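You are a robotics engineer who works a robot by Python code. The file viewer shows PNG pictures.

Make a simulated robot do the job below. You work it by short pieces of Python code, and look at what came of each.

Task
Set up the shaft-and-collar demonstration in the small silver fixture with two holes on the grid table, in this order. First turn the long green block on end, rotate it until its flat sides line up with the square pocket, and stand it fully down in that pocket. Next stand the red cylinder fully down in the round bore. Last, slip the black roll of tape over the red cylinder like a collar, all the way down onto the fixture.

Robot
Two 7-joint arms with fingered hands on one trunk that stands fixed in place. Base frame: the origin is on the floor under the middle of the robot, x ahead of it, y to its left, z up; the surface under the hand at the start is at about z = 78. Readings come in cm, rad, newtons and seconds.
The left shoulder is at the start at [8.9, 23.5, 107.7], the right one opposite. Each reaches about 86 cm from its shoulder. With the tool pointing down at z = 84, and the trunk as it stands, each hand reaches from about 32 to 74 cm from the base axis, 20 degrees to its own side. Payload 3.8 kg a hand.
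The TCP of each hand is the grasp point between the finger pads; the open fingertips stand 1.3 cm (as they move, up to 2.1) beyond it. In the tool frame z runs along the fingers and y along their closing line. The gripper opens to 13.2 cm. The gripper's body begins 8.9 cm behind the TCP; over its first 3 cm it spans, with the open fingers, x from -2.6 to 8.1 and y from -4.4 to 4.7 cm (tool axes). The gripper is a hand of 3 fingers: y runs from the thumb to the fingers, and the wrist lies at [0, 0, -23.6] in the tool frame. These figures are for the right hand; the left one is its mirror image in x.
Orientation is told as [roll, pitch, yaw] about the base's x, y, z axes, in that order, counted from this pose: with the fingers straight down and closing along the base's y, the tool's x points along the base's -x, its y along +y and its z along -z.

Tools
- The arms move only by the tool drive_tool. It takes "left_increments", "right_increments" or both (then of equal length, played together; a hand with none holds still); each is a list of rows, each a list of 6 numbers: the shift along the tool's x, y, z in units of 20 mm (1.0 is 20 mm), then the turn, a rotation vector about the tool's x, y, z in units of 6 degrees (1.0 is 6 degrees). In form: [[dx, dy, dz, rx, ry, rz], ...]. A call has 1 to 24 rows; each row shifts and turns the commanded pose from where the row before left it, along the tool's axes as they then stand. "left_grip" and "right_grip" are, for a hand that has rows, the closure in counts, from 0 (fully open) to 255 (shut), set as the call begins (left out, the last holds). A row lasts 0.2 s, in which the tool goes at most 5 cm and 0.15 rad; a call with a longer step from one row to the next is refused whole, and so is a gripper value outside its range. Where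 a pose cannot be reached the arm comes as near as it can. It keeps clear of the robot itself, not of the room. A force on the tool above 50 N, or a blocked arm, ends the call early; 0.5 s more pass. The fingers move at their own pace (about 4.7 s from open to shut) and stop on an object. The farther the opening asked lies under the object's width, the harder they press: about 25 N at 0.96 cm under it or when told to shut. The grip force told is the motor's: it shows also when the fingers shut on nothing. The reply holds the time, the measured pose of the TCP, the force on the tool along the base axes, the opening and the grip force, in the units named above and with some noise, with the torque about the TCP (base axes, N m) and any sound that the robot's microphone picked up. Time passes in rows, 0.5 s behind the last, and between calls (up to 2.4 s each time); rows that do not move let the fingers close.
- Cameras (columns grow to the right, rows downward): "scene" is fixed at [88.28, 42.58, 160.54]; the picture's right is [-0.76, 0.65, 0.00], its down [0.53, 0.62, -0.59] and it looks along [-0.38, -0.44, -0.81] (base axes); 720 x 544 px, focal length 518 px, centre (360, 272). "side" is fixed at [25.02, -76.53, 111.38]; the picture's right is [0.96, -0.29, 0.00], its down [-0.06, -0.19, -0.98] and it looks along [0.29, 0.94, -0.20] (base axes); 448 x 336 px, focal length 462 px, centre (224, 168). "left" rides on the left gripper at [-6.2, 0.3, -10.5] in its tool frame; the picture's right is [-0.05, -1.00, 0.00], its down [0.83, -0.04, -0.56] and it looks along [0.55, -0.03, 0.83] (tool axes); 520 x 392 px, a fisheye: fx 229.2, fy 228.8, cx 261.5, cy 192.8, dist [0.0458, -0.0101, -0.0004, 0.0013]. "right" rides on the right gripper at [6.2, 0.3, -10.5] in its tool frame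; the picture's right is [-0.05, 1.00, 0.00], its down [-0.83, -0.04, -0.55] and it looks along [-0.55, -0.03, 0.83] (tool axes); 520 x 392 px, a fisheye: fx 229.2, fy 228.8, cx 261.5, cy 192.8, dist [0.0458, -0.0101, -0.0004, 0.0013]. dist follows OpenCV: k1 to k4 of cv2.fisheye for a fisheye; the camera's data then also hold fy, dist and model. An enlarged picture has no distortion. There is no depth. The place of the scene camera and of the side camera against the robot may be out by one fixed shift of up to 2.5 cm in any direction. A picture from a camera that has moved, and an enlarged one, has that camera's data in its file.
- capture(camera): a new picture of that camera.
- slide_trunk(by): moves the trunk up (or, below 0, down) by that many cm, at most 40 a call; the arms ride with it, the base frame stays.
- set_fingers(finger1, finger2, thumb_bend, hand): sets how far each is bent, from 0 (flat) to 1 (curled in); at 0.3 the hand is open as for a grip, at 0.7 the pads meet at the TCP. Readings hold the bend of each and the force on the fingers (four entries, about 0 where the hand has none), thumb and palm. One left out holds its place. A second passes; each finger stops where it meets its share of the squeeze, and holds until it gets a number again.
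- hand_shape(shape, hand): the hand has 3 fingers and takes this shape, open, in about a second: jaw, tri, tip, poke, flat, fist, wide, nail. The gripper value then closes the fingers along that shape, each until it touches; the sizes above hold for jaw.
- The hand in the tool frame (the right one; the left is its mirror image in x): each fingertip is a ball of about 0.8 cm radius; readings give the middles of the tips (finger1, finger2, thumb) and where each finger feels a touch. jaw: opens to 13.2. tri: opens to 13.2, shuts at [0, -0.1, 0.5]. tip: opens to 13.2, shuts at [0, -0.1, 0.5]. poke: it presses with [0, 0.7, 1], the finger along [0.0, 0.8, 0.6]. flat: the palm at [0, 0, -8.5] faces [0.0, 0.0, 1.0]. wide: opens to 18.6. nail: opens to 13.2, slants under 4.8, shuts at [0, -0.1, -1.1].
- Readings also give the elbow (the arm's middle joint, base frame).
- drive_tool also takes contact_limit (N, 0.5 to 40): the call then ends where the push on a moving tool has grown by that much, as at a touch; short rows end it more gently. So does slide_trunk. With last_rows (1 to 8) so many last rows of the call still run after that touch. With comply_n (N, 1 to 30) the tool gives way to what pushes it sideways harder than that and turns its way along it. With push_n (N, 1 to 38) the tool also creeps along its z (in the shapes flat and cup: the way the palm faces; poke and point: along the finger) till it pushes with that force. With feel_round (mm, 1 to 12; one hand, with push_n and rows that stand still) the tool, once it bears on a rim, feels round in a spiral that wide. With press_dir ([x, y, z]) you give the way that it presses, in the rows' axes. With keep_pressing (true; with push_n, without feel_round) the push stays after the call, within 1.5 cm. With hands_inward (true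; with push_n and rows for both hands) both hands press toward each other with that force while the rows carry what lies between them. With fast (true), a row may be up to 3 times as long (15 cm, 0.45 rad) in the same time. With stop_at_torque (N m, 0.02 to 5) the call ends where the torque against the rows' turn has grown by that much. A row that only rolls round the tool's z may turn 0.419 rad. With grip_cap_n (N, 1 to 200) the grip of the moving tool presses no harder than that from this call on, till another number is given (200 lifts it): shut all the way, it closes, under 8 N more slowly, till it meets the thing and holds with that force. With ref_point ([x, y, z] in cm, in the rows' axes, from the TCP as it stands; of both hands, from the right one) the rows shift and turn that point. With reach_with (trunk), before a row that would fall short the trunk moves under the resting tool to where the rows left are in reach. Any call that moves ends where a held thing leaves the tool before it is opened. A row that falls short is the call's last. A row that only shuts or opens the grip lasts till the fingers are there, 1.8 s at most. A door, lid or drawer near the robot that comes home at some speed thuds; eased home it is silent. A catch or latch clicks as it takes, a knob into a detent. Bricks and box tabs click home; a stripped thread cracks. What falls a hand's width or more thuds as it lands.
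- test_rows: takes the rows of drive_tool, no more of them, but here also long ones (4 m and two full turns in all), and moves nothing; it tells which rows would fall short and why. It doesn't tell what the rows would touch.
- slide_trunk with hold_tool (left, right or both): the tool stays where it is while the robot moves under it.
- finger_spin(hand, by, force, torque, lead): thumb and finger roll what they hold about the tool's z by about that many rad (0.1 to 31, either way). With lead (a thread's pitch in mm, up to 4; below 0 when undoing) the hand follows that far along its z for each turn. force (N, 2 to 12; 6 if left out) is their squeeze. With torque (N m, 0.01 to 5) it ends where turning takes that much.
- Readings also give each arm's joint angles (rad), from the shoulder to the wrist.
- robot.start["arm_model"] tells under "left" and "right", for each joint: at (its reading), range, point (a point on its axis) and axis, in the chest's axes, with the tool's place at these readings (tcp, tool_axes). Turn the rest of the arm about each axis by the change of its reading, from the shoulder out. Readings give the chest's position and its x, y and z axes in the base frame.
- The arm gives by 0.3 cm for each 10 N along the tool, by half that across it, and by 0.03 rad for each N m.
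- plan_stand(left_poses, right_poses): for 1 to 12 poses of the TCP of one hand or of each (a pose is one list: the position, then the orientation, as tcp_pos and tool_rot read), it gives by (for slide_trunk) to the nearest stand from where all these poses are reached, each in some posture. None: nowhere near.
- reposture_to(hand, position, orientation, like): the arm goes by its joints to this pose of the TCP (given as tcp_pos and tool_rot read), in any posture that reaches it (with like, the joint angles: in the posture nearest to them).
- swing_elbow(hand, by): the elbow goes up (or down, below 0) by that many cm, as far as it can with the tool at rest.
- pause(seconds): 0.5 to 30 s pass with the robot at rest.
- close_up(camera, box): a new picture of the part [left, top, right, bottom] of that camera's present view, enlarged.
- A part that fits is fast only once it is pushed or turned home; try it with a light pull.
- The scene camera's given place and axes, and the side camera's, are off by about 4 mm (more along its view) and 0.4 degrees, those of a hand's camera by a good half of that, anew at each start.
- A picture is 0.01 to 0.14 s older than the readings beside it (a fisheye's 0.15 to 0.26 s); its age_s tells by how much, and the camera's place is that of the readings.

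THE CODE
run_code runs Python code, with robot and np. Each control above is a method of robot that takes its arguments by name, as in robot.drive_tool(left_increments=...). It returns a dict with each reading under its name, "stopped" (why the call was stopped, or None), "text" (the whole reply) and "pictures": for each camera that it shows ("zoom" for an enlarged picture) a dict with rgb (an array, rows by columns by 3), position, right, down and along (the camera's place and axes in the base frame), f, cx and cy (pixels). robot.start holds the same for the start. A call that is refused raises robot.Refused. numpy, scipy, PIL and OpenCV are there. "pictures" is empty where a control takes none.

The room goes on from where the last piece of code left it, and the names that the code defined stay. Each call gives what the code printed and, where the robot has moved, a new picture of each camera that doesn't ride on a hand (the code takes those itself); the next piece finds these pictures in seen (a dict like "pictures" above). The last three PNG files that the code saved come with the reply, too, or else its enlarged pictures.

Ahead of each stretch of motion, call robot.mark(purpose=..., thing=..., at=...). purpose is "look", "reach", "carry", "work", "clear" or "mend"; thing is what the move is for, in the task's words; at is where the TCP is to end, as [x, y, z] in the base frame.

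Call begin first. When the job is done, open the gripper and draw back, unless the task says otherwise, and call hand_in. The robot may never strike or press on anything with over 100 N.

Request:
begin()

```text
The code runs in /workdir/runs/start0.
time_s: 0.0
left_tcp_pos: [41.42, 14.53, 101.0]
left_tool_rot: [-0.002, 0.0, 0.0]
left_force: [-0.2, -0.2, -0.1]
left_wrist_torque: [-0.06, -0.02, -0.01]
left_opening: 13.21
left_finger_force: 0.1
left_shape: jaw
left_bend: [0.3, 0.3, 0.3]
left_finger forces: [0.1, 0.2, 0.0, 0.1, 0.0, 0.0]
left_fingertips: [[-1.18, 7.46, 0.51], [1.2, 7.34, 0.49], [0.03, -7.56, 0.34]]
left_joint angles: [1.953, 1.121, -0.824, 2.032, -1.227, 1.941, -0.124]
left_elbow: [35.68, 41.65, 112.76]
right_tcp_pos: [54.05, -24.32, 112.49]
right_tool_rot: [-0.001, -0.002, -0.001]
right_force: [-0.5, -0.4, 0.6]
right_wrist_torque: [0.03, 0.0, -0.04]
right_opening: 13.18
right_finger_force: 0.0
right_shape: jaw
right_bend: [0.3, 0.3, 0.3]
right_finger forces: [0.0, 0.1, 0.1, 0.0, 0.0, 0.0]
right_fingertips: [[1.16, 7.39, 0.52], [-1.19, 7.4, 0.45], [0.03, -7.46, 0.43]]
right_joint angles: [2.4, 1.18, -1.288, 1.299, -1.23, 2.011, 2.313]
right_elbow: [32.53, -39.8, 122.62]
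trunk travel left (down, up): [-37.1, 11.0]
chest position: [4.13, -0.06, 107.01]
chest axes: [[0.8899, 0.0, -0.4561], [0.0, 1.0, 0.0], [0.4561, 0.0, 0.8899]]
at 0 s; pictures: scene, side
```

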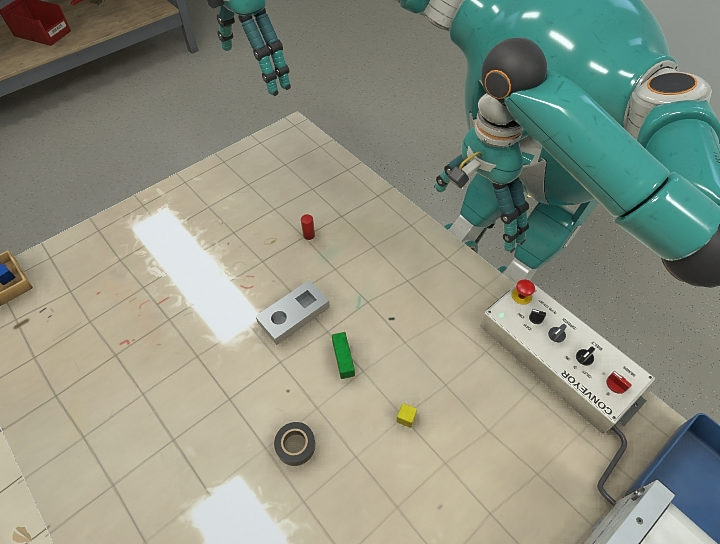

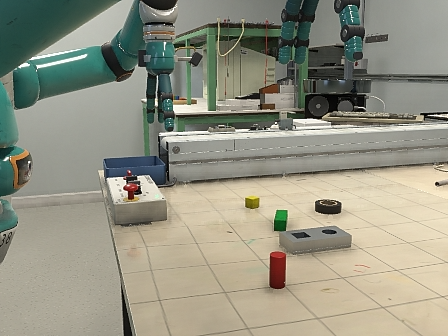

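```python
from PIL import Image
import json
print(robot.start.keys())
for k,v in robot.start['pictures'].items():
    print(k,{a:b for a,b in v.items() if a!='rgb'})
print(robot.start['arm_model'])
Z={}
Z['fix']=robot.close_up(camera='scene',box=[240,265,360,355])['pictures']['zoom']
Z['blk']=robot.close_up(camera='scene',box=[285,310,405,400])['pictures']['zoom']
Z['tape']=robot.close_up(camera='scene',box=[235,400,355,490])['pictures']['zoom']
print({a:b for a,b in Z['fix'].items() if a!='rgb'},Z['fix']['rgb'].shape)
```

```text
dict_keys(['stopped', 'text', 'time_s', 'left_tcp_pos', 'left_tool_rot', 'left_force', 'left_wrist_torque', 'left_opening', 'left_finger_force', 'left_shape', 'left_bend', 'left_finger forces', 'left_fingertips', 'left_joint angles', 'left_elbow', 'right_tcp_pos', 'right_tool_rot', 'right_force', 'right_wrist_torque', 'right_opening', 'right_finger_force', 'right_shape', 'right_bend', 'right_finger forces', 'right_fingertips', 'right_joint angles', 'right_elbow', 'trunk travel left (down, up)', 'chest position', 'chest axes', 'pictures', 'arm_model'])
scene {'position': array([ 88.28,  42.58, 160.54]), 'right': array([-0.7588,  0.6514,  0.    ]), 'down': array([ 0.528 ,  0.6151, -0.5856]), 'along': array([-0.3814, -0.4443, -0.8106]), 'f': 517.8, 'cx': 360.0, 'cy': 272.0, 'age_s': 0.106}
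right {'position': array([ 47.8 , -24.04, 122.91]), 'right': array([5.170e-02, 9.987e-01, 1.000e-04]), 'down': array([ 0.8305, -0.043 ,  0.5553]), 'along': array([ 0.5546, -0.0286, -0.8316]), 'f': 229.2, 'cx': 261.5, 'cy': 192.8, 'fy': 228.8, 'dist': array([ 0.0458, -0.0101, -0.0004,  0.0013]), 'model': 'fisheye', 'age_s': 0.179}
left {'position': array([ 47.64,  14.8 , 111.44]), 'right': array([ 0.0532, -0.9986, -0.    ]), 'down': array([-0.8296, -0.0442,  0.5567]), 'along': array([-0.5559, -0.0295, -0.8307]), 'f': 229.2, 'cx': 261.5, 'cy': 192.8, 'fy': 228.8, 'dist': array([ 0.0458, -0.0101, -0.0004,  0.0013]), 'model': 'fisheye', 'age_s': 0.228}
side {'position': array([ 25.02, -76.53, 111.38]), 'right': array([ 0.9555, -0.295 ,  0.    ]), 'down': array([-0.0578, -0.1873, -0.9806]), 'along': array([ 0.2893,  0.937 , -0.196 ]), 'f': 461.6, 'cx': 224.0, 'cy': 168.0, 'age_s': 0.089}
{'left': {'at': [1.95355, 1.12033, -0.82327, 2.03087, -1.22749, 1.94081, -0.12322], 'range': [[-1.15192, 2.96706], [-0.40143, 2.56563], [-2.56563, 2.56563], [0.03491, 2.51327], [-2.86234, 2.86234], [-2.00713, 2.00713], [-3.00197, 3.00197]], 'point': [[2.0, 17.39, 0.0], [3.89, 23.46, 2.68], [10.01, 29.49, 7.12], [25.01, 41.42, 19.4], [26.41, 33.32, 25.04], [25.14, 14.6, 32.62], [27.65, 14.6, 27.73]], 'axis': [[0.0, -0.9553, -0.2955], [-0.3735, -0.2741, 0.8862], [-0.6326, -0.6235, -0.4595], [0.7352, -0.2968, -0.6095], [0.0626, 0.925, -0.3749], [0.8831, 0.1237, 0.4526], [-0.4562, 0.0006, 0.8899]], 'slides': [False, False, False, False, False, False, False], 'tcp': [35.92, 14.59, 11.59], 'tool_axes': [[-0.8899, -0.0007, -0.4562], [-0.0004, 1.0, -0.0008], [0.4562, -0.0006, -0.8899]]}, 'right': {'at': [2.39965, 1.17967, -1.28823, 1.29852, -1.23133, 2.00992, 2.31221], 'range': [[-1.15192, 2.96706],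 [-0.40143, 2.56563], [-2.56563, 2.56563], [0.03491, 2.51327], [-2.86234, 2.86234], [-2.00713, 2.00713], [-3.00197, 3.00197]], 'point': [[2.0, -17.39, 0.0], [3.38, -23.24, 3.39], [7.54, -29.02, 9.93], [18.14, -40.13, 26.74], [22.93, -36.65, 34.76], [31.02, -24.27, 48.58], [33.53, -24.27, 43.69]], 'axis': [[0.0, -0.9553, 0.2955], [0.7372, -0.1997, -0.6455], [0.4307, -0.5973, 0.6766], [-0.8531, -0.0249, 0.5211], [0.3994, 0.6115, 0.6831], [-0.6006, 0.7375, -0.309], [0.4571, -0.0004, -0.8894]], 'slides': [False, False, False, False, False, False, False], 'tcp': [41.82, -24.28, 27.56], 'tool_axes': [[-0.8894, 0.0, -0.4571], [0.0002, 1.0, -0.0004], [0.4571, -0.0004, -0.8894]]}}
{'position': array([ 88.28,  42.58, 160.54]), 'right': array([-0.7588,  0.6514,  0.    ]), 'down': array([ 0.528 ,  0.6151, -0.5856]), 'along': array([-0.3814, -0.4443, -0.8106]), 'f': 3106.7, 'cx': 720.0, 'cy': 44.0, 'age_s': 0.106} (544, 720, 3)
at 0 s; pictures: 002_zoom.png, 003_zoom.png, 004_zoom.png
```

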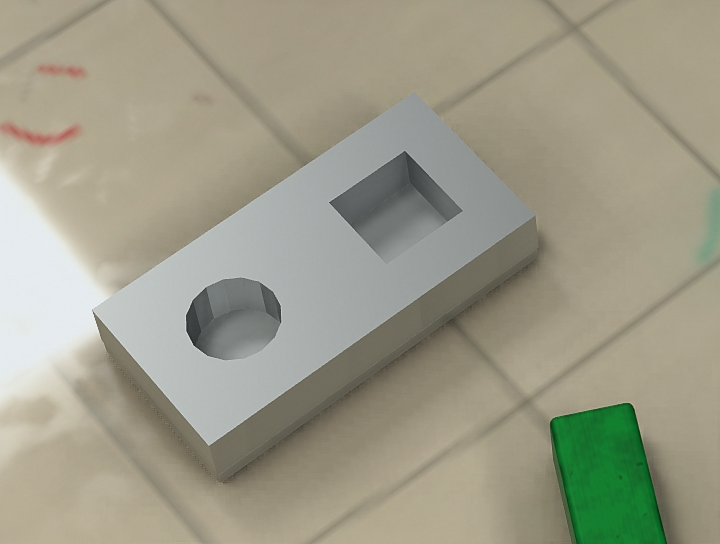

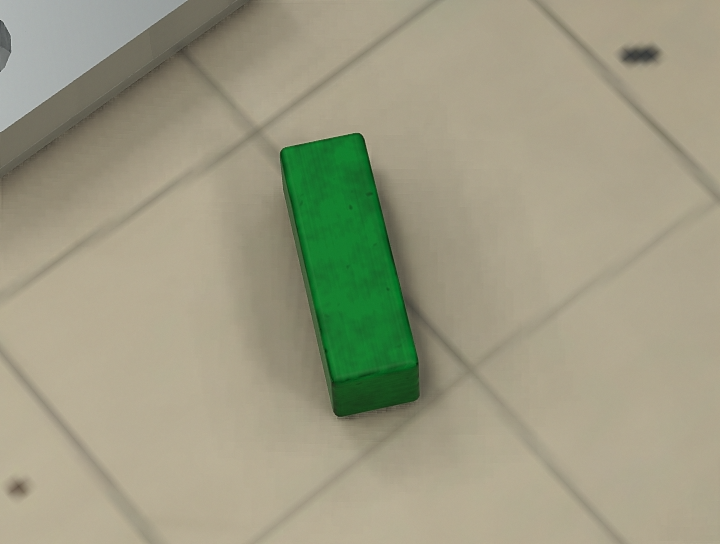

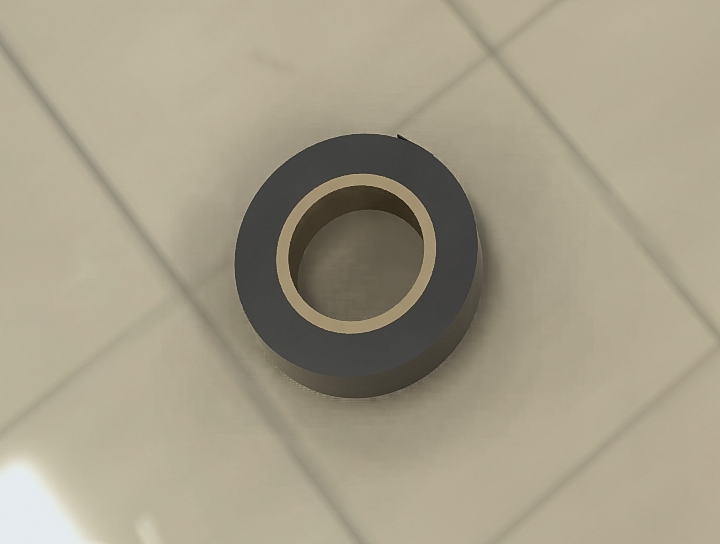

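```python
Z['cyl']=robot.close_up(camera='scene',box=[250,180,370,270])['pictures']['zoom']
Z['sfix']=robot.close_up(camera='side',box=[265,195,361,267])['pictures']['zoom']
Z['scyl']=robot.close_up(camera='side',box=[240,235,320,295])['pictures']['zoom']
for k in Z: print(k,{a:b for a,b in Z[k].items() if a in('f','cx','cy')},Z[k]['rgb'].shape)
```

```text
fix {'f': 3106.7, 'cx': 720.0, 'cy': 44.0} (544, 720, 3)
blk {'f': 3106.7, 'cx': 450.0, 'cy': -226.0} (544, 720, 3)
tape {'f': 3106.7, 'cx': 750.0, 'cy': -766.0} (544, 720, 3)
cyl {'f': 3106.7, 'cx': 660.0, 'cy': 554.0} (544, 720, 3)
sfix {'f': 2154.0, 'cx': -191.3, 'cy': -126.0} (336, 448, 3)
scyl {'f': 2584.8, 'cx': -89.6, 'cy': -375.2} (336, 448, 3)
at 0 s; pictures: 005_zoom.png, 006_zoom.png, 007_zoom.png
```

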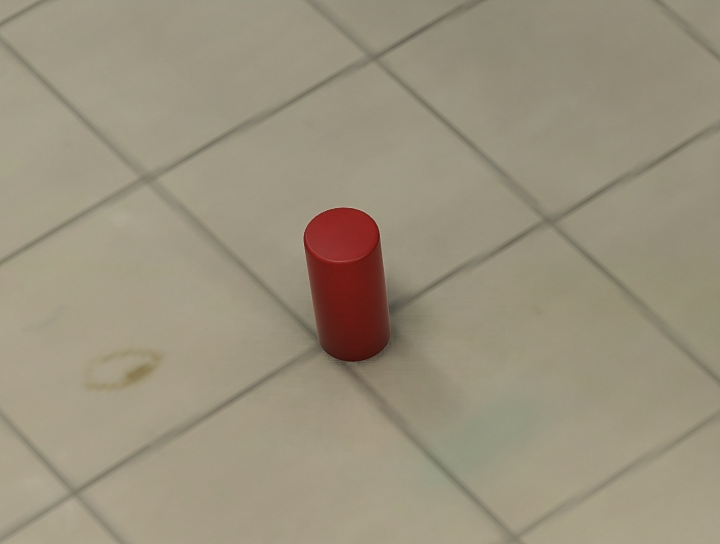

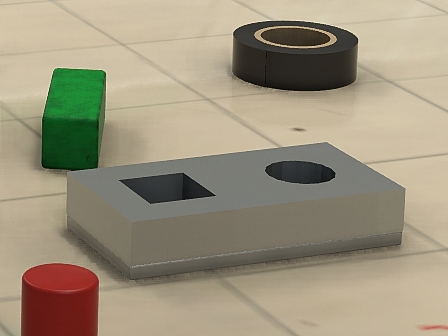

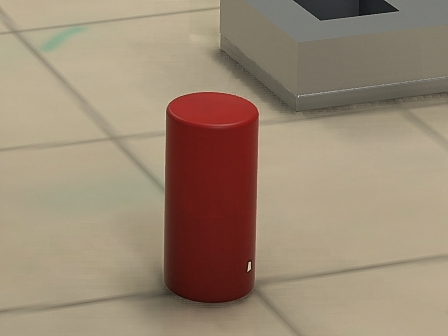

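```python
for h in ['left','right']:
    Z[h+'0']=robot.capture(camera=h)['pictures'][h]
    Image.fromarray(Z[h+'0']['rgb']).resize((1040,784),Image.LANCZOS).save(h+'0.png')
```

```text
at 0 s; pictures: left0.png, right0.png
```

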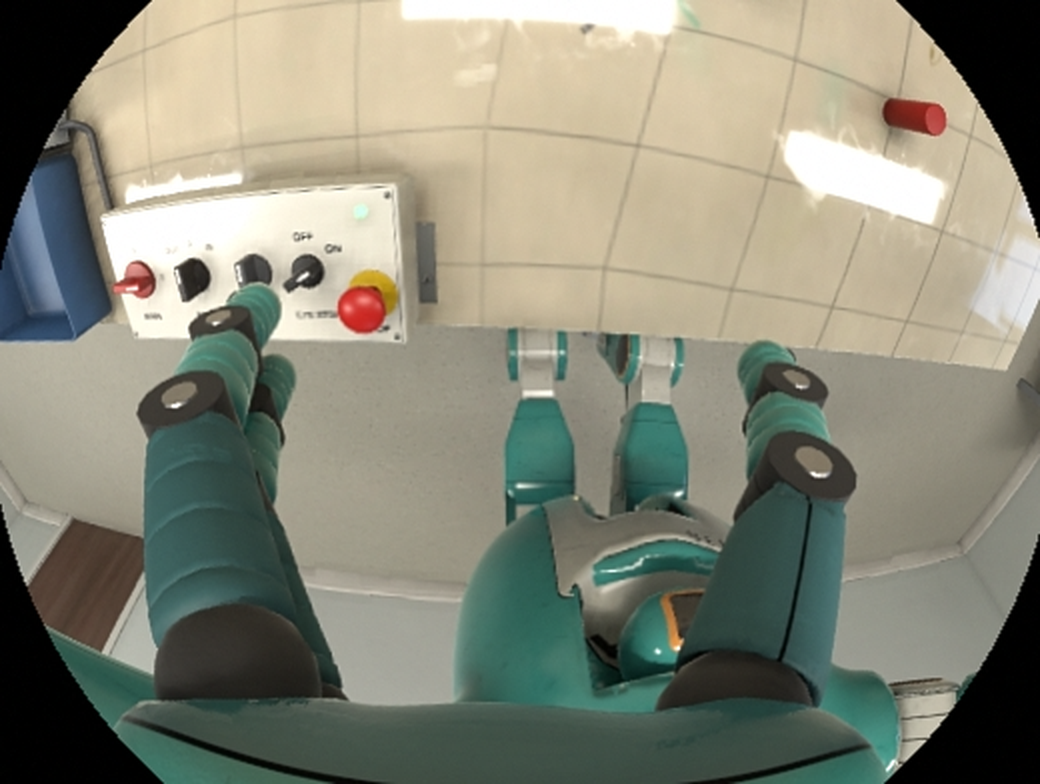

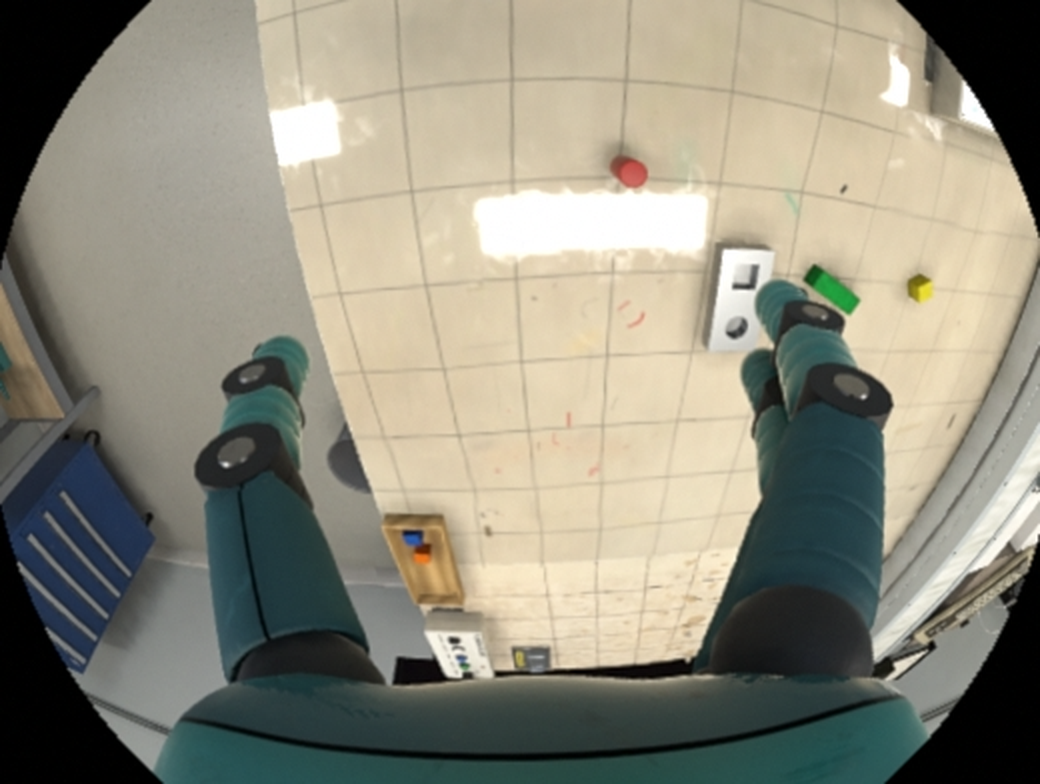

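```python
import cv2
from scipy.spatial.transform import Rotation as Rot
def ray(c,u,v):
    if c.get('model')=='fisheye':
        K=np.array([[c['f'],0,c['cx']],[0,c['fy'],c['cy']],[0,0,1]])
        x,y=cv2.fisheye.undistortPoints(np.array([[[u,v]]],float),K,np.array(c['dist']))[0,0]
    else:
        x=(u-c['cx'])/c['f']; y=(v-c['cy'])/c.get('fy',c['f'])
    d=np.array(c['along'])+x*np.array(c['right'])+y*np.array(c['down'])
    return np.array(c['position'],float),d/np.linalg.norm(d)
def onz(c,u,v,z,sh=(0,0,0)):
    o,d=ray(c,u,v); o=o+np.array(sh); return o+d*(z-o[2])/d[2]
def proj(c,P,sh=(0,0,0)):
    P=np.atleast_2d(P)-np.array(c['position'])-np.array(sh)
    q=np.stack([P@c['right'],P@c['down'],P@c['along']],1)
    if c.get('model')=='fisheye':
        r=np.hypot(q[:,0],q[:,1]); th=np.arctan2(r,q[:,2]); k=c['dist']
        td=th*(1+k[0]*th**2+k[1]*th**4+k[2]*th**6+k[3]*th**8)
        return np.stack([c['cx']+c['f']*td*q[:,0]/r,c['cy']+c['fy']*td*q[:,1]/r],1)
    return np.stack([c['cx']+c['f']*q[:,0]/q[:,2],c['cy']+c.get('fy',c['f'])*q[:,1]/q[:,2]],1)
np.set_printoptions(precision=3,suppress=True)
Z['rfix']=robot.close_up(camera='right',box=[335,110,445,190])['pictures']['zoom']
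Z['rcyl']=robot.close_up(camera='right',box=[275,55,355,115])['pictures']['zoom']
Z['lcyl']=robot.close_up(camera='left',box=[410,25,490,85])['pictures']['zoom']
for k in ['rfix','rcyl','lcyl']: print(k,{a:b for a,b in Z[k].items() if a!='rgb'},Z[k]['rgb'].shape)
for p in [(93,312),(414,93),(536,215),(211,446)]: print(onz(Z['fix'],*p,81))
print(onz(Z['fix'],221,481,78))
```

```text
rfix {'position': array([ 47.8 , -24.04, 122.91]), 'right': array([0.052, 0.999, 0.   ]), 'down': array([ 0.831, -0.043,  0.555]), 'along': array([ 0.555, -0.029, -0.832]), 'f': 726.4, 'cx': -240.5, 'cy': 436.2, 'age_s': 0.179} (520, 520, 3)
rcyl {'position': array([ 47.8 , -24.04, 122.91]), 'right': array([0.052, 0.999, 0.   ]), 'down': array([ 0.831, -0.043,  0.555]), 'along': array([ 0.555, -0.029, -0.832]), 'f': 1227.9, 'cx': -75.3, 'cy': 915.8, 'age_s': 0.179} (520, 520, 3)
lcyl {'position': array([ 47.64,  14.8 , 111.44]), 'right': array([ 0.053, -0.999, -0.   ]), 'down': array([-0.83 , -0.044,  0.557]), 'along': array([-0.556, -0.029, -0.831]), 'f': 333.3, 'cx': -194.9, 'cy': 714.6, 'age_s': 0.228} (520, 520, 3)
[71.403 -5.701 81.   ]
[59.336 -5.809 81.   ]
[59.27   0.205 81.   ]
[71.342  0.275 81.   ]
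[71.157 -0.161 78.   ]
at 0 s; pictures: 010_zoom.png, 011_zoom.png, 012_zoom.png
```

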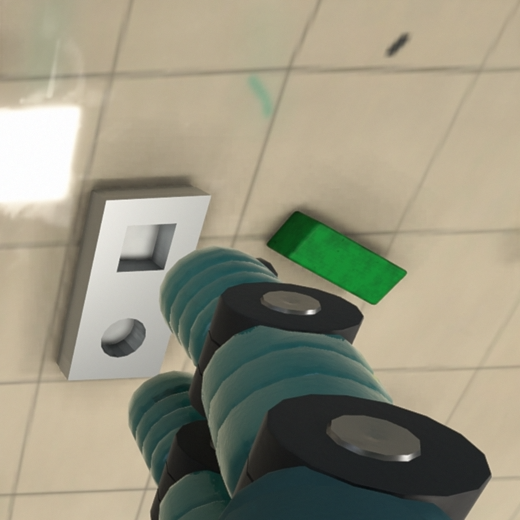

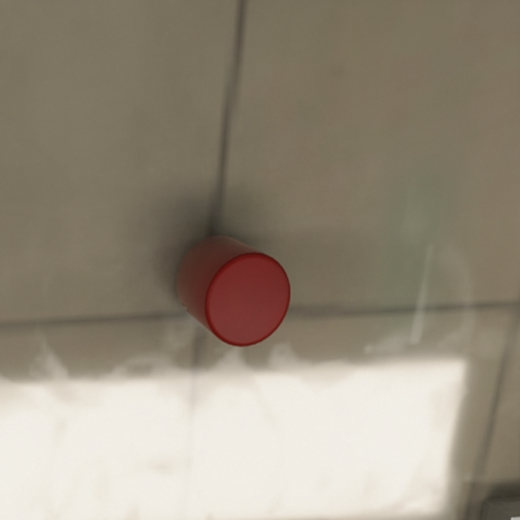

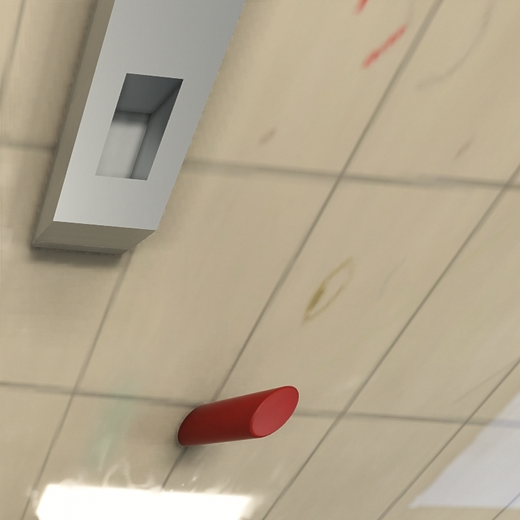

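```python
from scipy.optimize import least_squares
obs={
'A':[('fix',93,312),('sfix',406,188),('rfix',68,379)],
'B':[('fix',414,93),('sfix',132,221),('rfix',106,199),('lcyl',157,230),('scyl',298,42)],
'C':[('fix',536,215),('sfix',67,172),('rfix',211,195),('lcyl',53,221)],
'D':[('fix',211,446),('sfix',327,142)],
'pA':[('fix',329,203),('sfix',216,196),('rfix',116,272),('lcyl',183,79)],
'pB':[('fix',405,151),('sfix',150,204),('rfix',127,225),('lcyl',147,180)],
'pC':[('fix',463,211),('sfix',119,179),('rfix',176,223),('lcyl',95,176)],
'pD':[('fix',387,264),('sfix',183,173),('rfix',165,270),('lcyl',126,73)],
'bore':[('fix',234,319),('sfix',300.5,172),('rfix',123,338)],
'ct':[('cyl',341.5,235),('scyl',212.5,108),('rcyl',248,299),('lcyl',276,411),('sfix',60,277)],
'Db':[('fix',221,481)],
'Bb':[('sfix',131,279),('scyl',297,110)],
'Cb':[('fix',538,253),('sfix',67,227),('lcyl',31,246),('scyl',220,48)],
'Ab':[('sfix',402,244),('fix',104,350)],
'spot':[('blk',640,55),('rfix',398,44)],
}
camof={'fix':'scene','blk':'scene','tape':'scene','cyl':'scene','sfix':'side','scyl':'side','rfix':'right','rcyl':'right','lcyl':'left'}
def adj(c,p):
    R=Rot.from_rotvec(p[3:6]).as_matrix(); d=dict(c)
    d['position']=np.array(c['position'])+p[:3]
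    for k in('right','down','along'): d[k]=R@c[k]
    return d
cams=['scene','side','right','left']
def model(q):
    fx,fy,fz,yaw,L,W,px,pw,bx,zt,cx,cy,cz,sx,sy=q
    R=Rot.from_euler('z',yaw).as_matrix(); o=np.array([fx,fy,fz]); P={}
    for n,(a,b) in dict(A=(1,-1),B=(-1,-1),C=(-1,1),D=(1,1)).items():
        P[n]=o+R@[a*L/2,b*W/2,0]; P[n+'b']=o+R@[a*L/2,b*W/2,zt-fz]
        P['p'+n]=o+R@[px+a*pw/2,b*pw/2,0]
    P['bore']=o+R@[bx,0,0]; P['ct']=np.array([cx,cy,cz]); P['spot']=np.array([sx,sy,zt])
    return P
def res(x):
    P=model(x[:15]); r=[]; sh=x[15:18]
    cp={c:x[18+6*i:24+6*i].copy() for i,c in enumerate(cams)}
    for c in cams:
        s=(0.4,0.007) if c in('scene','side') else (0.2,0.004)
        r+=list(cp[c][:3]/s[0])+list(cp[c][3:]/s[1])
        if c in('scene','side'): cp[c][:3]+=sh
    r+=list(sh/1.5)
    for n,l in obs.items():
        for k,u,v in l: r+=list((proj(adj(Z[k],cp[camof[k]]),P[n])[0]-[u,v])/1.0)
    return np.array(r)
x0=np.r_[65.3,-2.8,81,0,12,6,-3,2.9,3,78,54,-17,84,52,10,np.zeros(27)]
s=least_squares(res,x0); print(s.cost,s.x[:15],s.x[15:18],s.x[18:].reshape(4,6),sep='\n')
print(np.sqrt(np.diag(np.linalg.inv(s.jac.T@s.jac)))[:18])
print(s.fun[27:].reshape(-1,2).round(1).tolist())
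CP={c:s.x[18+6*i:24+6*i]+(np.r_[s.x[15:18],0,0,0] if i<2 else 0) for i,c in enumerate(cams)}
ZA={k:adj(Z[k],CP[camof[k]]) for k in camof}
P=model(s.x[:15]); print(P)
```

```text
20.939822413646443
[ 66.882  -1.432  80.4     0.006  11.988   5.94   -2.998   2.882   3.014
  78.092  53.329 -14.747  83.112  53.874  10.777]
[ 1.162  1.033 -1.16 ]
[[ 0.161 -0.101  0.183  0.002 -0.001  0.   ]
 [-0.078  0.174 -0.266 -0.003  0.005 -0.001]
 [ 0.043  0.022  0.093  0.001 -0.002  0.003]
 [-0.063 -0.04  -0.072  0.001 -0.    -0.001]]
[0.187 0.171 0.234 0.003 0.05  0.03  0.018 0.018 0.028 0.241 0.172 0.17
 0.228 0.185 0.183 0.369 0.381 0.386]
[[-0.0, -1.3], [-0.7, 0.1], [0.6, 1.2], [0.5, -0.5], [0.0, 0.8], [0.3, 1.0], [-0.4, -0.7], [0.4, 0.2], [-1.0, -0.5], [0.6, 0.3], [-0.7, -0.7], [0.6, 0.4], [-0.8, -0.6], [-0.2, 0.5], [0.2, -0.3], [1.0, 0.1], [0.2, -0.3], [0.4, -0.3], [-0.2, -0.3], [0.8, 0.1], [-0.1, 0.1], [0.2, -0.2], [0.1, -0.3], [-0.3, 1.3], [0.4, -0.5], [-0.1, -0.4], [0.2, 0.0], [0.1, -0.2], [-1.1, -0.8], [0.1, 0.6], [0.1, 0.2], [0.2, 0.2], [0.3, -0.1], [-0.6, 0.1], [-0.4, -0.0], [-0.1, 0.0], [-0.5, 0.1], [0.1, -0.3], [-0.3, 2.1], [-0.5, -0.3], [-0.5, 0.5], [0.5, 1.9], [-0.5, -1.1], [-0.4, 0.5], [-0.2, -0.9], [0.4, -1.2], [1.5, 0.0], [-0.1, -0.3], [0.4, 0.3]]
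{'A': array([72.894, -4.365, 80.4  ]), 'Ab': array([72.894, -4.365, 78.092]), 'pA': array([65.334, -2.882, 80.4  ]), 'B': array([60.907, -4.438, 80.4  ]), 'Bb': array([60.907, -4.438, 78.092]), 'pB': array([62.452, -2.899, 80.4  ]), 'C': array([60.871,  1.502, 80.4  ]), 'Cb': array([60.871,  1.502, 78.092]), 'pC': array([62.435, -0.017, 80.4  ]), 'D': array([72.858,  1.575, 80.4  ]), 'Db': array([72.858,  1.575, 78.092]), 'pD': array([65.317,  0.   , 80.4  ]), 'bore': array([69.896, -1.413, 80.4  ]), 'ct': array([ 53.329, -14.747,  83.112]), 'spot': array([53.874, 10.777, 78.092])}
at 0 s; pictures: none, as the robot has not moved
```

```python
def tri(l):
    A=np.zeros((3,3));b=np.zeros(3)
    for c,u,v in l:
        o,d=ray(c,u,v);M=np.eye(3)-np.outer(d,d);A+=M;b+=M@o
    return np.linalg.solve(A,b)
zt=78.09
for z in (80.5,80.6):
  B=[onz(ZA['blk'],*p,z) for p in [(280,149),(363,131),(418,363),(331,382)]]
  print(np.array(B),[round(np.linalg.norm(B[i]-B[(i+1)%4]),2) for i in range(4)],np.mean(B,0))
d=B[2]+B[3]-B[0]-B[1];print(np.degrees(np.arctan2(d[1],d[0])))
print([onz(ZA['blk'],*p,zt) for p in [(336,418),(420,400)]])
print([onz(ZA['sfix'],*p,zt) for p in [(41,168),(98,169)]],[onz(ZA['sfix'],*p,80.55) for p in [(42,118),(99,120),(53,68),(106,70)]])
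def circ(c,pts,z):
    Q=np.array([onz(c,*p,z) for p in pts])[:,:2]
    s=np.linalg.lstsq(np.c_[2*Q,np.ones(len(Q))],(Q**2).sum(1),rcond=None)[0]
    return s[:2],2*np.sqrt(s[2]+s[:2]@s[:2])
print('bore',circ(ZA['fix'],[(186,322),(240,278),(282,315),(228,360)],80.4))
print('cyl',circ(ZA['cyl'],[(303.5,238),(343,207),(380,233),(341,264)],83.1))
print('tape c',tri([(ZA['tape'],356,253),(ZA['sfix'],295.5,37)]))
for z in (79.9,80.1):
  print('tape out',circ(ZA['tape'],[(234,263),(362,133),(478,245),(350,376)],z),'in',circ(ZA['tape'],[(288.5,258),(360,185),(424,248),(352,321)],z))
print('tape bottom',onz(ZA['tape'],354,398,zt),onz(ZA['tape'],350,376,80.0))
for z in (78.4,78.6,78.8): print('pocket floor',z,onz(ZA['fix'],409,186,z))
```

```text
[[64.948  7.303 80.5  ]
 [62.753  8.407 80.5  ]
 [66.252 14.999 80.5  ]
 [68.432 13.874 80.5  ]] [np.float64(2.46), np.float64(7.46), np.float64(2.45), np.float64(7.44)] [65.596 11.146 80.5  ]
[[64.979  7.349 80.6  ]
 [62.787  8.451 80.6  ]
 [66.281 15.035 80.6  ]
 [68.459 13.912 80.6  ]] [np.float64(2.45), np.float64(7.45), np.float64(2.45), np.float64(7.43)] [65.626 11.187 80.6  ]
62.05303627835156
[array([68.373, 13.908, 78.09 ]), array([66.228, 15.03 , 78.09 ])]
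[array([62.706,  8.399, 78.09 ]), array([65.046,  7.501, 78.09 ])] [array([62.527,  7.979, 80.55 ]), array([64.779,  6.95 , 80.55 ]), array([66.039, 14.827, 80.55 ]), array([68.277, 13.752, 80.55 ])]
bore (array([69.891, -1.429]), np.float64(2.812564175429107))
cyl (array([ 53.312, -14.731]), np.float64(2.4913521340000835))
tape c [80.759 17.887 79.94 ]
tape out (array([80.775, 17.826]), np.float64(6.204582921060314)) in (array([80.779, 17.836]), np.float64(3.4592398010297845))
tape out (array([80.798, 17.89 ]), np.float64(6.189006009318534)) in (array([80.801, 17.9  ]), np.float64(3.4505552087289986))
tape bottom [82.825 20.2   78.09 ] [82.743 20.252 80.   ]
pocket floor 78.4 [62.471 -2.933 78.4  ]
pocket floor 78.6 [62.538 -2.819 78.6  ]
pocket floor 78.8 [62.605 -2.704 78.8  ]
at 0 s; pictures: none, as the robot has not moved
```

```python
R0=np.diag([-1.,1,-1])
def rpy2R(r): return Rot.from_euler('xyz',r).as_matrix()@R0
def R2rpy(R): return Rot.from_matrix(R@R0.T).as_euler('xyz')
def frame(y,z):
    z=np.array(z,float);z/=np.linalg.norm(z);y=np.array(y,float);y-=z*(y@z);y/=np.linalg.norm(y);return np.c_[np.cross(y,z),y,z]
def pose(p,R): return [float(a) for a in np.r_[p,R2rpy(R)]]
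def Rz(d): return Rot.from_euler('z',d,degrees=True).as_matrix()
UP=np.array([0,0,1.])
ang=np.radians(62.05);u=np.array([np.cos(ang),np.sin(ang),0]);w=np.array([u[1],-u[0],0])
t=np.radians(28)
Rg=frame(w,np.sin(t)*u-np.cos(t)*UP)
Rp=frame([1,0,0],[0,-np.cos(t),-np.sin(t)])
bc=np.array([65.61,11.16,79.35])
pg=bc-2*u+[0,0,1]
print(R2rpy(Rg),R2rpy(Rp))
def ps(**k):
    r=robot.plan_stand(**k);print(r['text'])
ps(left_poses=[pose(pg,Rg),pose([63.9,-0.5,85],Rp),pose([63.9,-0.5,90],Rp)])
ps(right_poses=[pose([53.3,-14.7,83],R0),pose([69.9,-1.4,83],R0),pose([69.9,-1.4,88],R0)])
ps(left_poses=[pose([80.8,17.85,80.3],R0),pose([80.8,17.85,86],R0),pose([69.9,-1.4,88],R0),pose([69.9,-1.4,82.6],R0)])
ps(left_poses=[pose(pg,Rg),pose([63.9,-0.5,85],Rp),pose([63.9,-0.5,90],Rp),pose([80.8,17.85,80.3],R0),pose([80.8,17.85,86],R0),pose([69.9,-1.4,88],R0),pose([69.9,-1.4,82.6],R0)],right_poses=[pose([53.3,-14.7,83],R0),pose([69.9,-1.4,83],R0),pose([69.9,-1.4,88],R0)])
```

```text
[ 0.     0.489 -2.059] [ 0.    -1.082 -1.571]
by: -20.0
by: None
by: None
by: None
at 0 s; pictures: scene, side
```

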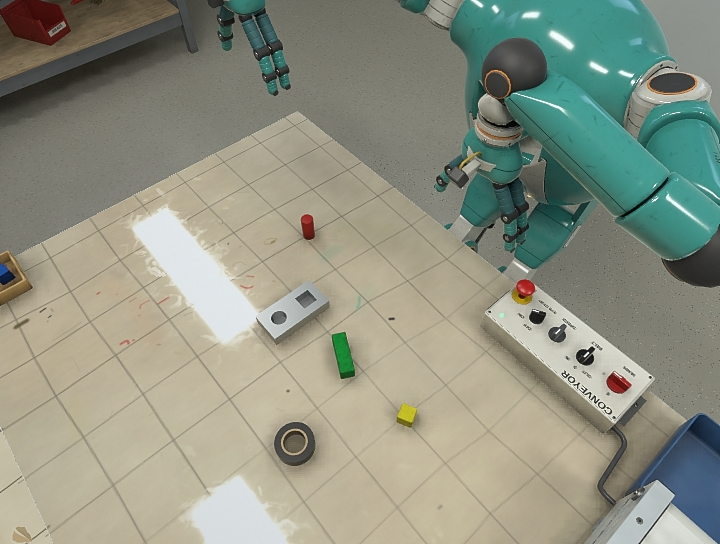

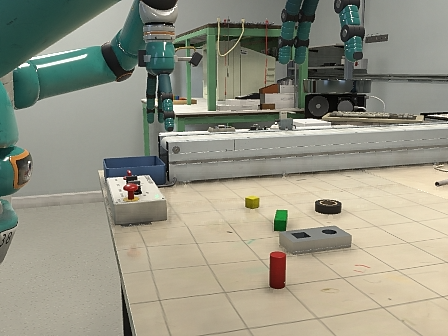

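```python
AM=robot.start['arm_model']
S=robot.start
def chest(S): return np.array(S['chest position']),np.array(S['chest axes']).T
def fk(h,q,S,jac=False):
    m=AM[h];R=np.eye(3);p=np.zeros(3);pts=[];ax=[]
    for i in range(7):
        a=np.array(m['axis'][i]);a/=np.linalg.norm(a);c=np.array(m['point'][i])
        pts.append(R@c+p);ax.append(R@a)
        Ri=cv2.Rodrigues(a*(q[i]-m['at'][i]))[0]
        p=p+R@(c-Ri@c);R=R@Ri
    cp,cR=chest(S)
    T=cp+cR@(R@m['tcp']+p);RT=cR@R@np.array(m['tool_axes']).T
    pts=np.array([cp+cR@x for x in pts]);ax=np.array([cR@x for x in ax])
    if jac: return T,RT,pts,np.r_[np.cross(ax,T-pts).T,ax.T*20]
    return T,RT,pts
for h in('left','right'):
    T,RT,pts=fk(h,S[h+'_joint angles'],S);print(T,RT,pts,sep='\n')
    print(np.linalg.norm(pts[3]-pts[1]),np.linalg.norm(pts[5]-pts[3]))
def ik(h,p,R,q0,S,marg=0.05):
    rg=np.array(AM[h]['range']);lo=rg[:,0]+marg;hi=rg[:,1]-marg
    q0=np.clip(q0,lo+1e-4,hi-1e-4)
    def f(q):
        T,RT,_=fk(h,q,S);return np.r_[T-p,20*Rot.from_matrix(RT@R.T).as_rotvec(),0.03*(q-q0)]
    def J(q): return np.r_[fk(h,q,S,True)[3],0.03*np.eye(7)]
    s=least_squares(f,q0,jac=J,bounds=(lo,hi),max_nfev=60)
    return s.x,np.linalg.norm(s.fun[:6])
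q=np.array(S['left_joint angles'])
for p_,R_ in[(pg,Rg),([63.9,-0.5,90],Rp),([63.9,-0.5,85],Rp)]:
    q,e=ik('left',np.array(p_),R_,q,S);print(q,round(e,2),fk('left',q,S)[2][3])
```

```text
[ 41.35   14.565 100.898]
[[-1.     0.    -0.001]
 [ 0.     1.     0.001]
 [ 0.001  0.001 -1.   ]]
[[  5.91   17.33  106.098]
 [  8.814  23.4   107.62 ]
 [ 16.281  29.436 108.778]
 [ 35.223  41.38  112.857]
 [ 39.042  33.275 117.227]
 [ 41.371  14.546 124.53 ]
 [ 41.369  14.553 119.033]]
32.37495336919754 29.901318628910317
[ 53.869 -24.336 112.482]
[[-1. -0.  0.]
 [-0.  1. -0.]
 [-0. -0. -1.]]
[[  5.91  -17.45  106.098]
 [  8.684 -23.3   108.486]
 [ 15.366 -29.082 112.41 ]
 [ 32.459 -40.197 122.54 ]
 [ 40.376 -36.715 127.497]
 [ 53.87  -24.332 136.114]
 [ 53.868 -24.331 130.618]]
32.37766926735144 29.906301959105143
[ 2.019  0.496 -1.557  1.072 -1.861  1.602 -2.593] 0.0 [ 41.178  22.442 107.303]
[ 1.603  0.78  -0.869  1.121 -0.958  1.094 -2.737] 0.0 [37.931 35.071 99.289]
[ 1.539  0.733 -0.874  1.063 -0.964  1.075 -2.832] 0.0 [37.467 34.316 96.842]
at 0 s; pictures: none, as the robot has not moved
```

```python
def cur(h,S_=None):
    S_=S_ or S
    return np.array(S_[h+'_tcp_pos'],float),rpy2R(S_[h+'_tool_rot'])
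def torows(p0,Ra,L):
    rows=[];p,R=p0,Ra
    for p1,R1 in L:
        rows.append([float(a) for a in np.r_[R.T@(np.array(p1)-p)/2,np.degrees(Rot.from_matrix(R.T@R1).as_rotvec())/6]]);p,R=np.array(p1,float),R1
    return rows
def tilt(head,deg,ysign=1):
    d=np.array([np.cos(np.radians(head)),np.sin(np.radians(head)),0]);t=np.radians(deg)
    return frame(ysign*np.cross(UP,d),np.sin(t)*d-np.cos(t)*UP)
print(robot.test_rows(left_increments=torows(*cur('left'),[(pg+[0,0,7],Rg),(pg,Rg),(pg+[0,0,7],Rg),([63.9,-0.5,90],Rp),([63.9,-0.5,84.5],Rp)]))['text'])
for d in(10,15,20,25,30,35):
    R=tilt(-5,d);print('tape',d,end=' ');ps(left_poses=[pose(np.array([80.8,17.85,79.4])-1.3*R[:,2],R)])
for d in(5,10,15,20):
    R=tilt(20,d);print('bore',d,end=' ');ps(right_poses=[pose(np.array([69.9,-1.4,82.4])-1.*R[:,2],R),pose(np.array([69.9,-1.4,87.4])-1.*R[:,2],R)])
for p_,R_ in[(pg,Rg),([63.9,-0.5,90],Rp),([63.9,-0.5,85],Rp)]: ps(left_poses=[pose(p_,R_)])
```

```text
every row is in reach
left fingertips at the last pose, as now bent (base frame): [[71.3, -1.4, 85.3], [71.3, -0.3, 83.2], [56.4, -0.8, 84.3]]
tape 10 by: None
tape 15 by: None
tape 20 by: None
tape 25 by: None
tape 30 by: -20.0
tape 35 by: -20.0
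bore 5 by: None
bore 10 by: None
bore 15 by: -10.0
bore 20 by: -10.0
by: -10.0
by: -20.0
by: -20.0
at 0 s; pictures: scene, side
```

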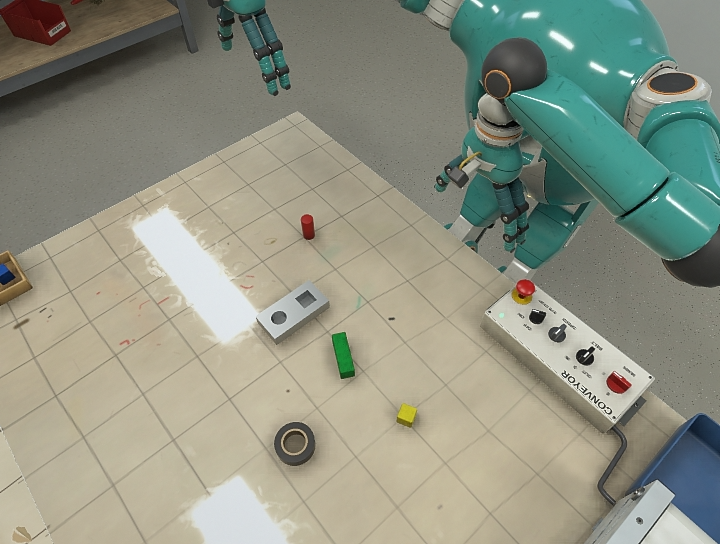

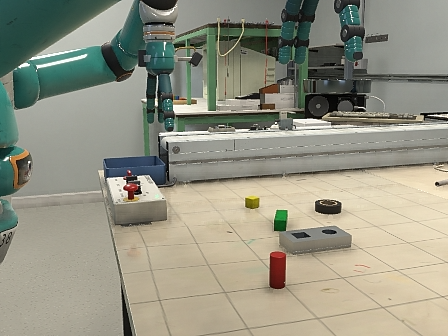

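```python
for d in(20,24,27,30,33):
    R=tilt(-5,d);p=np.array([80.8,17.85,79.4])-1.3*R[:,2]
    print('tape',d,robot.test_rows(left_increments=torows(*cur('left'),[(p+[-2,0,6],R),(p,R),(p+[0,0,2],R),([69.3,-1.4,87],R),([69.3,-1.4,83],R)]))['text'])
    print(ik('left',p,R,np.array(S['left_joint angles']),S))
for d in(5,8,11,14,18):
    R=tilt(20,d);p=np.array([69.9,-1.4,82.4])-1.*R[:,2];p1=np.array([53.3,-14.7,82])-1.*R[:,2]
    print('bore',d,robot.test_rows(right_increments=torows(*cur('right'),[(p1,R),(p1+[0,0,5],R),(p+[0,0,4],R),(p,R)]))['text'])
    print(ik('right',p,R,np.array(S['right_joint angles']),S))
```

```text
tape 20 left hand would fall short: row 2, 3 (row 2: the arm is stretched; short by 4.1 cm and 0.0 rad; another posture of the arm reaches the last pose; with reach_with the robot looks for a place from which the rows are in reach)
left fingertips at the last pose, as now bent (base frame): [[71.3, 6.0, 82.9], [69.0, 6.2, 82.1], [68.8, -8.8, 82.6]]
(array([ 1.933,  0.426, -1.178,  0.191, -1.735,  1.116, -1.473]), np.float64(1.0839575586949683))
tape 24 every row is in reach
left fingertips at the last pose, as now bent (base frame): [[71.3, 6.0, 83.0], [69.1, 6.1, 82.0], [68.8, -8.8, 82.6]]
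(array([ 1.93 ,  0.431, -1.227,  0.202, -1.692,  1.074, -1.465]), np.float64(0.020588917687514523))
tape 27 every row is in reach
left fingertips at the last pose, as now bent (base frame): [[71.3, 6.0, 83.1], [69.1, 6.1, 82.0], [68.9, -8.8, 82.6]]
(array([ 1.866,  0.594, -1.235,  0.565, -1.793,  1.044, -1.243]), np.float64(0.00047568115733073057))
tape 30 every row is in reach
left fingertips at the last pose, as now bent (base frame): [[71.3, 6.0, 83.1], [69.2, 6.1, 81.9], [68.9, -8.8, 82.6]]
(array([ 1.833,  0.661, -1.238,  0.719, -1.859,  1.002, -1.136]), np.float64(0.0002876757224819398))
tape 33 every row is in reach
left fingertips at the last pose, as now bent (base frame): [[71.3, 6.0, 83.2], [69.2, 6.1, 81.9], [68.9, -8.8, 82.6]]
(array([ 1.805,  0.711, -1.241,  0.833, -1.925,  0.959, -1.047]), np.float64(0.00020555512764927806))
bore 5 right hand would fall short: row 3, 4 (row 3: the arm is stretched; short by 0.4 cm and 0.0 rad; the last pose is in reach with the trunk moved by -5.0 cm; with reach_with the robot looks for a place from which the rows are in reach)
right fingertips at the last pose, as now bent (base frame): [[66.1, 5.2, 82.8], [68.3, 6.0, 83.0], [72.3, -8.4, 83.0]]
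(array([ 2.096,  0.188, -1.504,  0.191, -1.382,  1.436,  1.666]), np.float64(0.3328501932496447))
bore 8 every row is in reach
right fingertips at the last pose, as now bent (base frame): [[66.1, 5.2, 82.7], [68.3, 6.0, 83.1], [72.3, -8.4, 83.0]]
(array([ 2.073,  0.337, -1.455,  0.504, -1.466,  1.38 ,  1.832]), np.float64(0.0003709230128403802))
bore 11 every row is in reach
right fingertips at the last pose, as now bent (base frame): [[66.0, 5.2, 82.7], [68.3, 6.0, 83.1], [72.2, -8.4, 83.0]]
(array([ 2.058,  0.43 , -1.452,  0.703, -1.51 ,  1.32 ,  1.942]), np.float64(0.00016542453774782195))
bore 14 every row is in reach
right fingertips at the last pose, as now bent (base frame): [[66.0, 5.2, 82.6], [68.2, 6.0, 83.2], [72.2, -8.4, 83.0]]
(array([ 2.045,  0.496, -1.45 ,  0.843, -1.556,  1.265,  2.024]), np.float64(9.53375708751212e-05))
bore 18 every row is in reach
right fingertips at the last pose, as now bent (base frame): [[66.0, 5.2, 82.5], [68.2, 6.0, 83.3], [72.2, -8.4, 83.0]]
(array([ 2.028,  0.564, -1.449,  0.991, -1.625,  1.199,  2.12 ]), np.float64(5.254428826573559e-05))
at 0 s; pictures: scene, side
```

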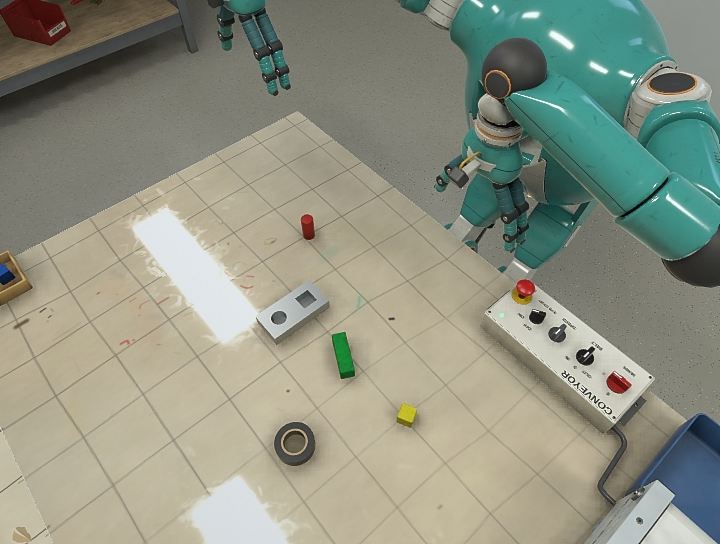

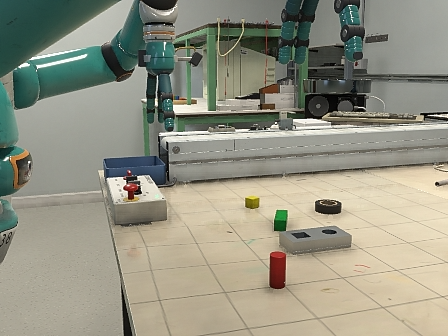

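```python
from scipy.special import comb
def path(p0,Ra,ctrl,Rb,n=None,rs=(0,1),vmax=3.2,wmax=0.135):
    C=np.array([p0]+[np.array(c,float) for c in ctrl]);k=len(C)-1
    rv=Rot.from_matrix(Rb@Ra.T).as_rotvec()
    ss=np.linspace(0,1,400)
    def at(s):
        p=sum(comb(k,i)*s**i*(1-s)**(k-i)*C[i] for i in range(k+1))
        a=np.clip((s-rs[0])/(rs[1]-rs[0]),0,1)
        if rs!=(0,1): a=a*a*(3-2*a)
        return p,a
    A=[at(s) for s in ss]
    c=np.r_[0,np.cumsum([max(np.linalg.norm(A[i+1][0]-A[i][0])/vmax,abs(A[i+1][1]-A[i][1])*np.linalg.norm(rv)/wmax)+1e-9 for i in range(399)])]
    n=n or int(np.ceil(c[-1]+2))
    v=np.minimum(1,np.minimum(np.arange(1,n+1),np.arange(n,0,-1))/3);cs=np.cumsum(v)/v.sum()*c[-1]
    L=[]
    for x in cs:
        p,a=at(np.interp(x,c,ss));L.append((p,Rot.from_rotvec(a*rv).as_matrix()@Ra))
    return L
def show(h):
    print('t',S['time_s'],'stopped',S['stopped'])
    for k in('tcp_pos','tool_rot','force','wrist_torque','opening','finger_force','finger forces','fingertips','joint angles','elbow'): print(' ',k,S.get(h+'_'+k))
    for l in S['text'].split('\n'):
        if not l.startswith(('left_','right_','time_s','chest axes','trunk')) or 'touch' in l: print(' ',l)
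def drive(h,L,grip=None,start=None,**k):
    global S
    rows=torows(*(start or cur(h)),L)
    for i in range(0,len(rows),24):
        a={h+'_increments':rows[i:i+24]}
        if grip is not None: a[h+'_grip']=grip
        S=robot.drive_tool(**a,**k)
        if S['stopped']: break
    show(h)
def mark(pu,th,at): robot.mark(purpose=pu,thing=th,at=[round(float(a),2) for a in at])
tipc=bc-1.7*u;tipc[2]=zt+1.6
pg=tipc-1.0*Rg[:,2]
pre=pg+[0,0,4.5]
L=path(*cur('left'),[pre+[-4,1,12],pre],Rg)
print(len(L),pre,robot.test_rows(left_increments=torows(*cur('left'),L))['text'])
mark('reach','green block',pre)
drive('left',L,grip=160)
Z['l1']=robot.capture(camera='left')['pictures']['left']
Image.fromarray(Z['l1']['rgb']).resize((1040,784),Image.LANCZOS).save('l1.png')
```

```text
18 [64.593  9.244 85.073] every row is in reach
left fingertips at the last pose, as now bent (base frame): [[70.8, 5.2, 84.0], [71.8, 7.0, 85.2], [58.1, 13.0, 84.7]]
t 4.0 stopped None
  tcp_pos [64.6, 9.36, 85.05]
  tool_rot [0.003, 0.493, -2.058]
  force [0.1, 0.2, 0.3]
  wrist_torque [0.02, 0.02, -0.01]
  opening 4.91
  finger_force 0.1
  finger forces [0.0, 0.1, 0.0, 0.0, 0.0, 0.0]
  fingertips [[-1.17, 3.16, 0.57], [1.22, 3.23, 0.49], [-0.06, -3.31, 0.3]]
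  joint angles [2.169, 0.527, -1.688, 1.107, -1.693, 1.581, -2.59]
  elbow [40.99, 22.04, 112.09]
  left joints allow a turn about the tool's z of: [0.349, -5.585]
  chest position: [4.17, -0.09, 106.9]
at 4 s; pictures: scene, side, l1.png
```

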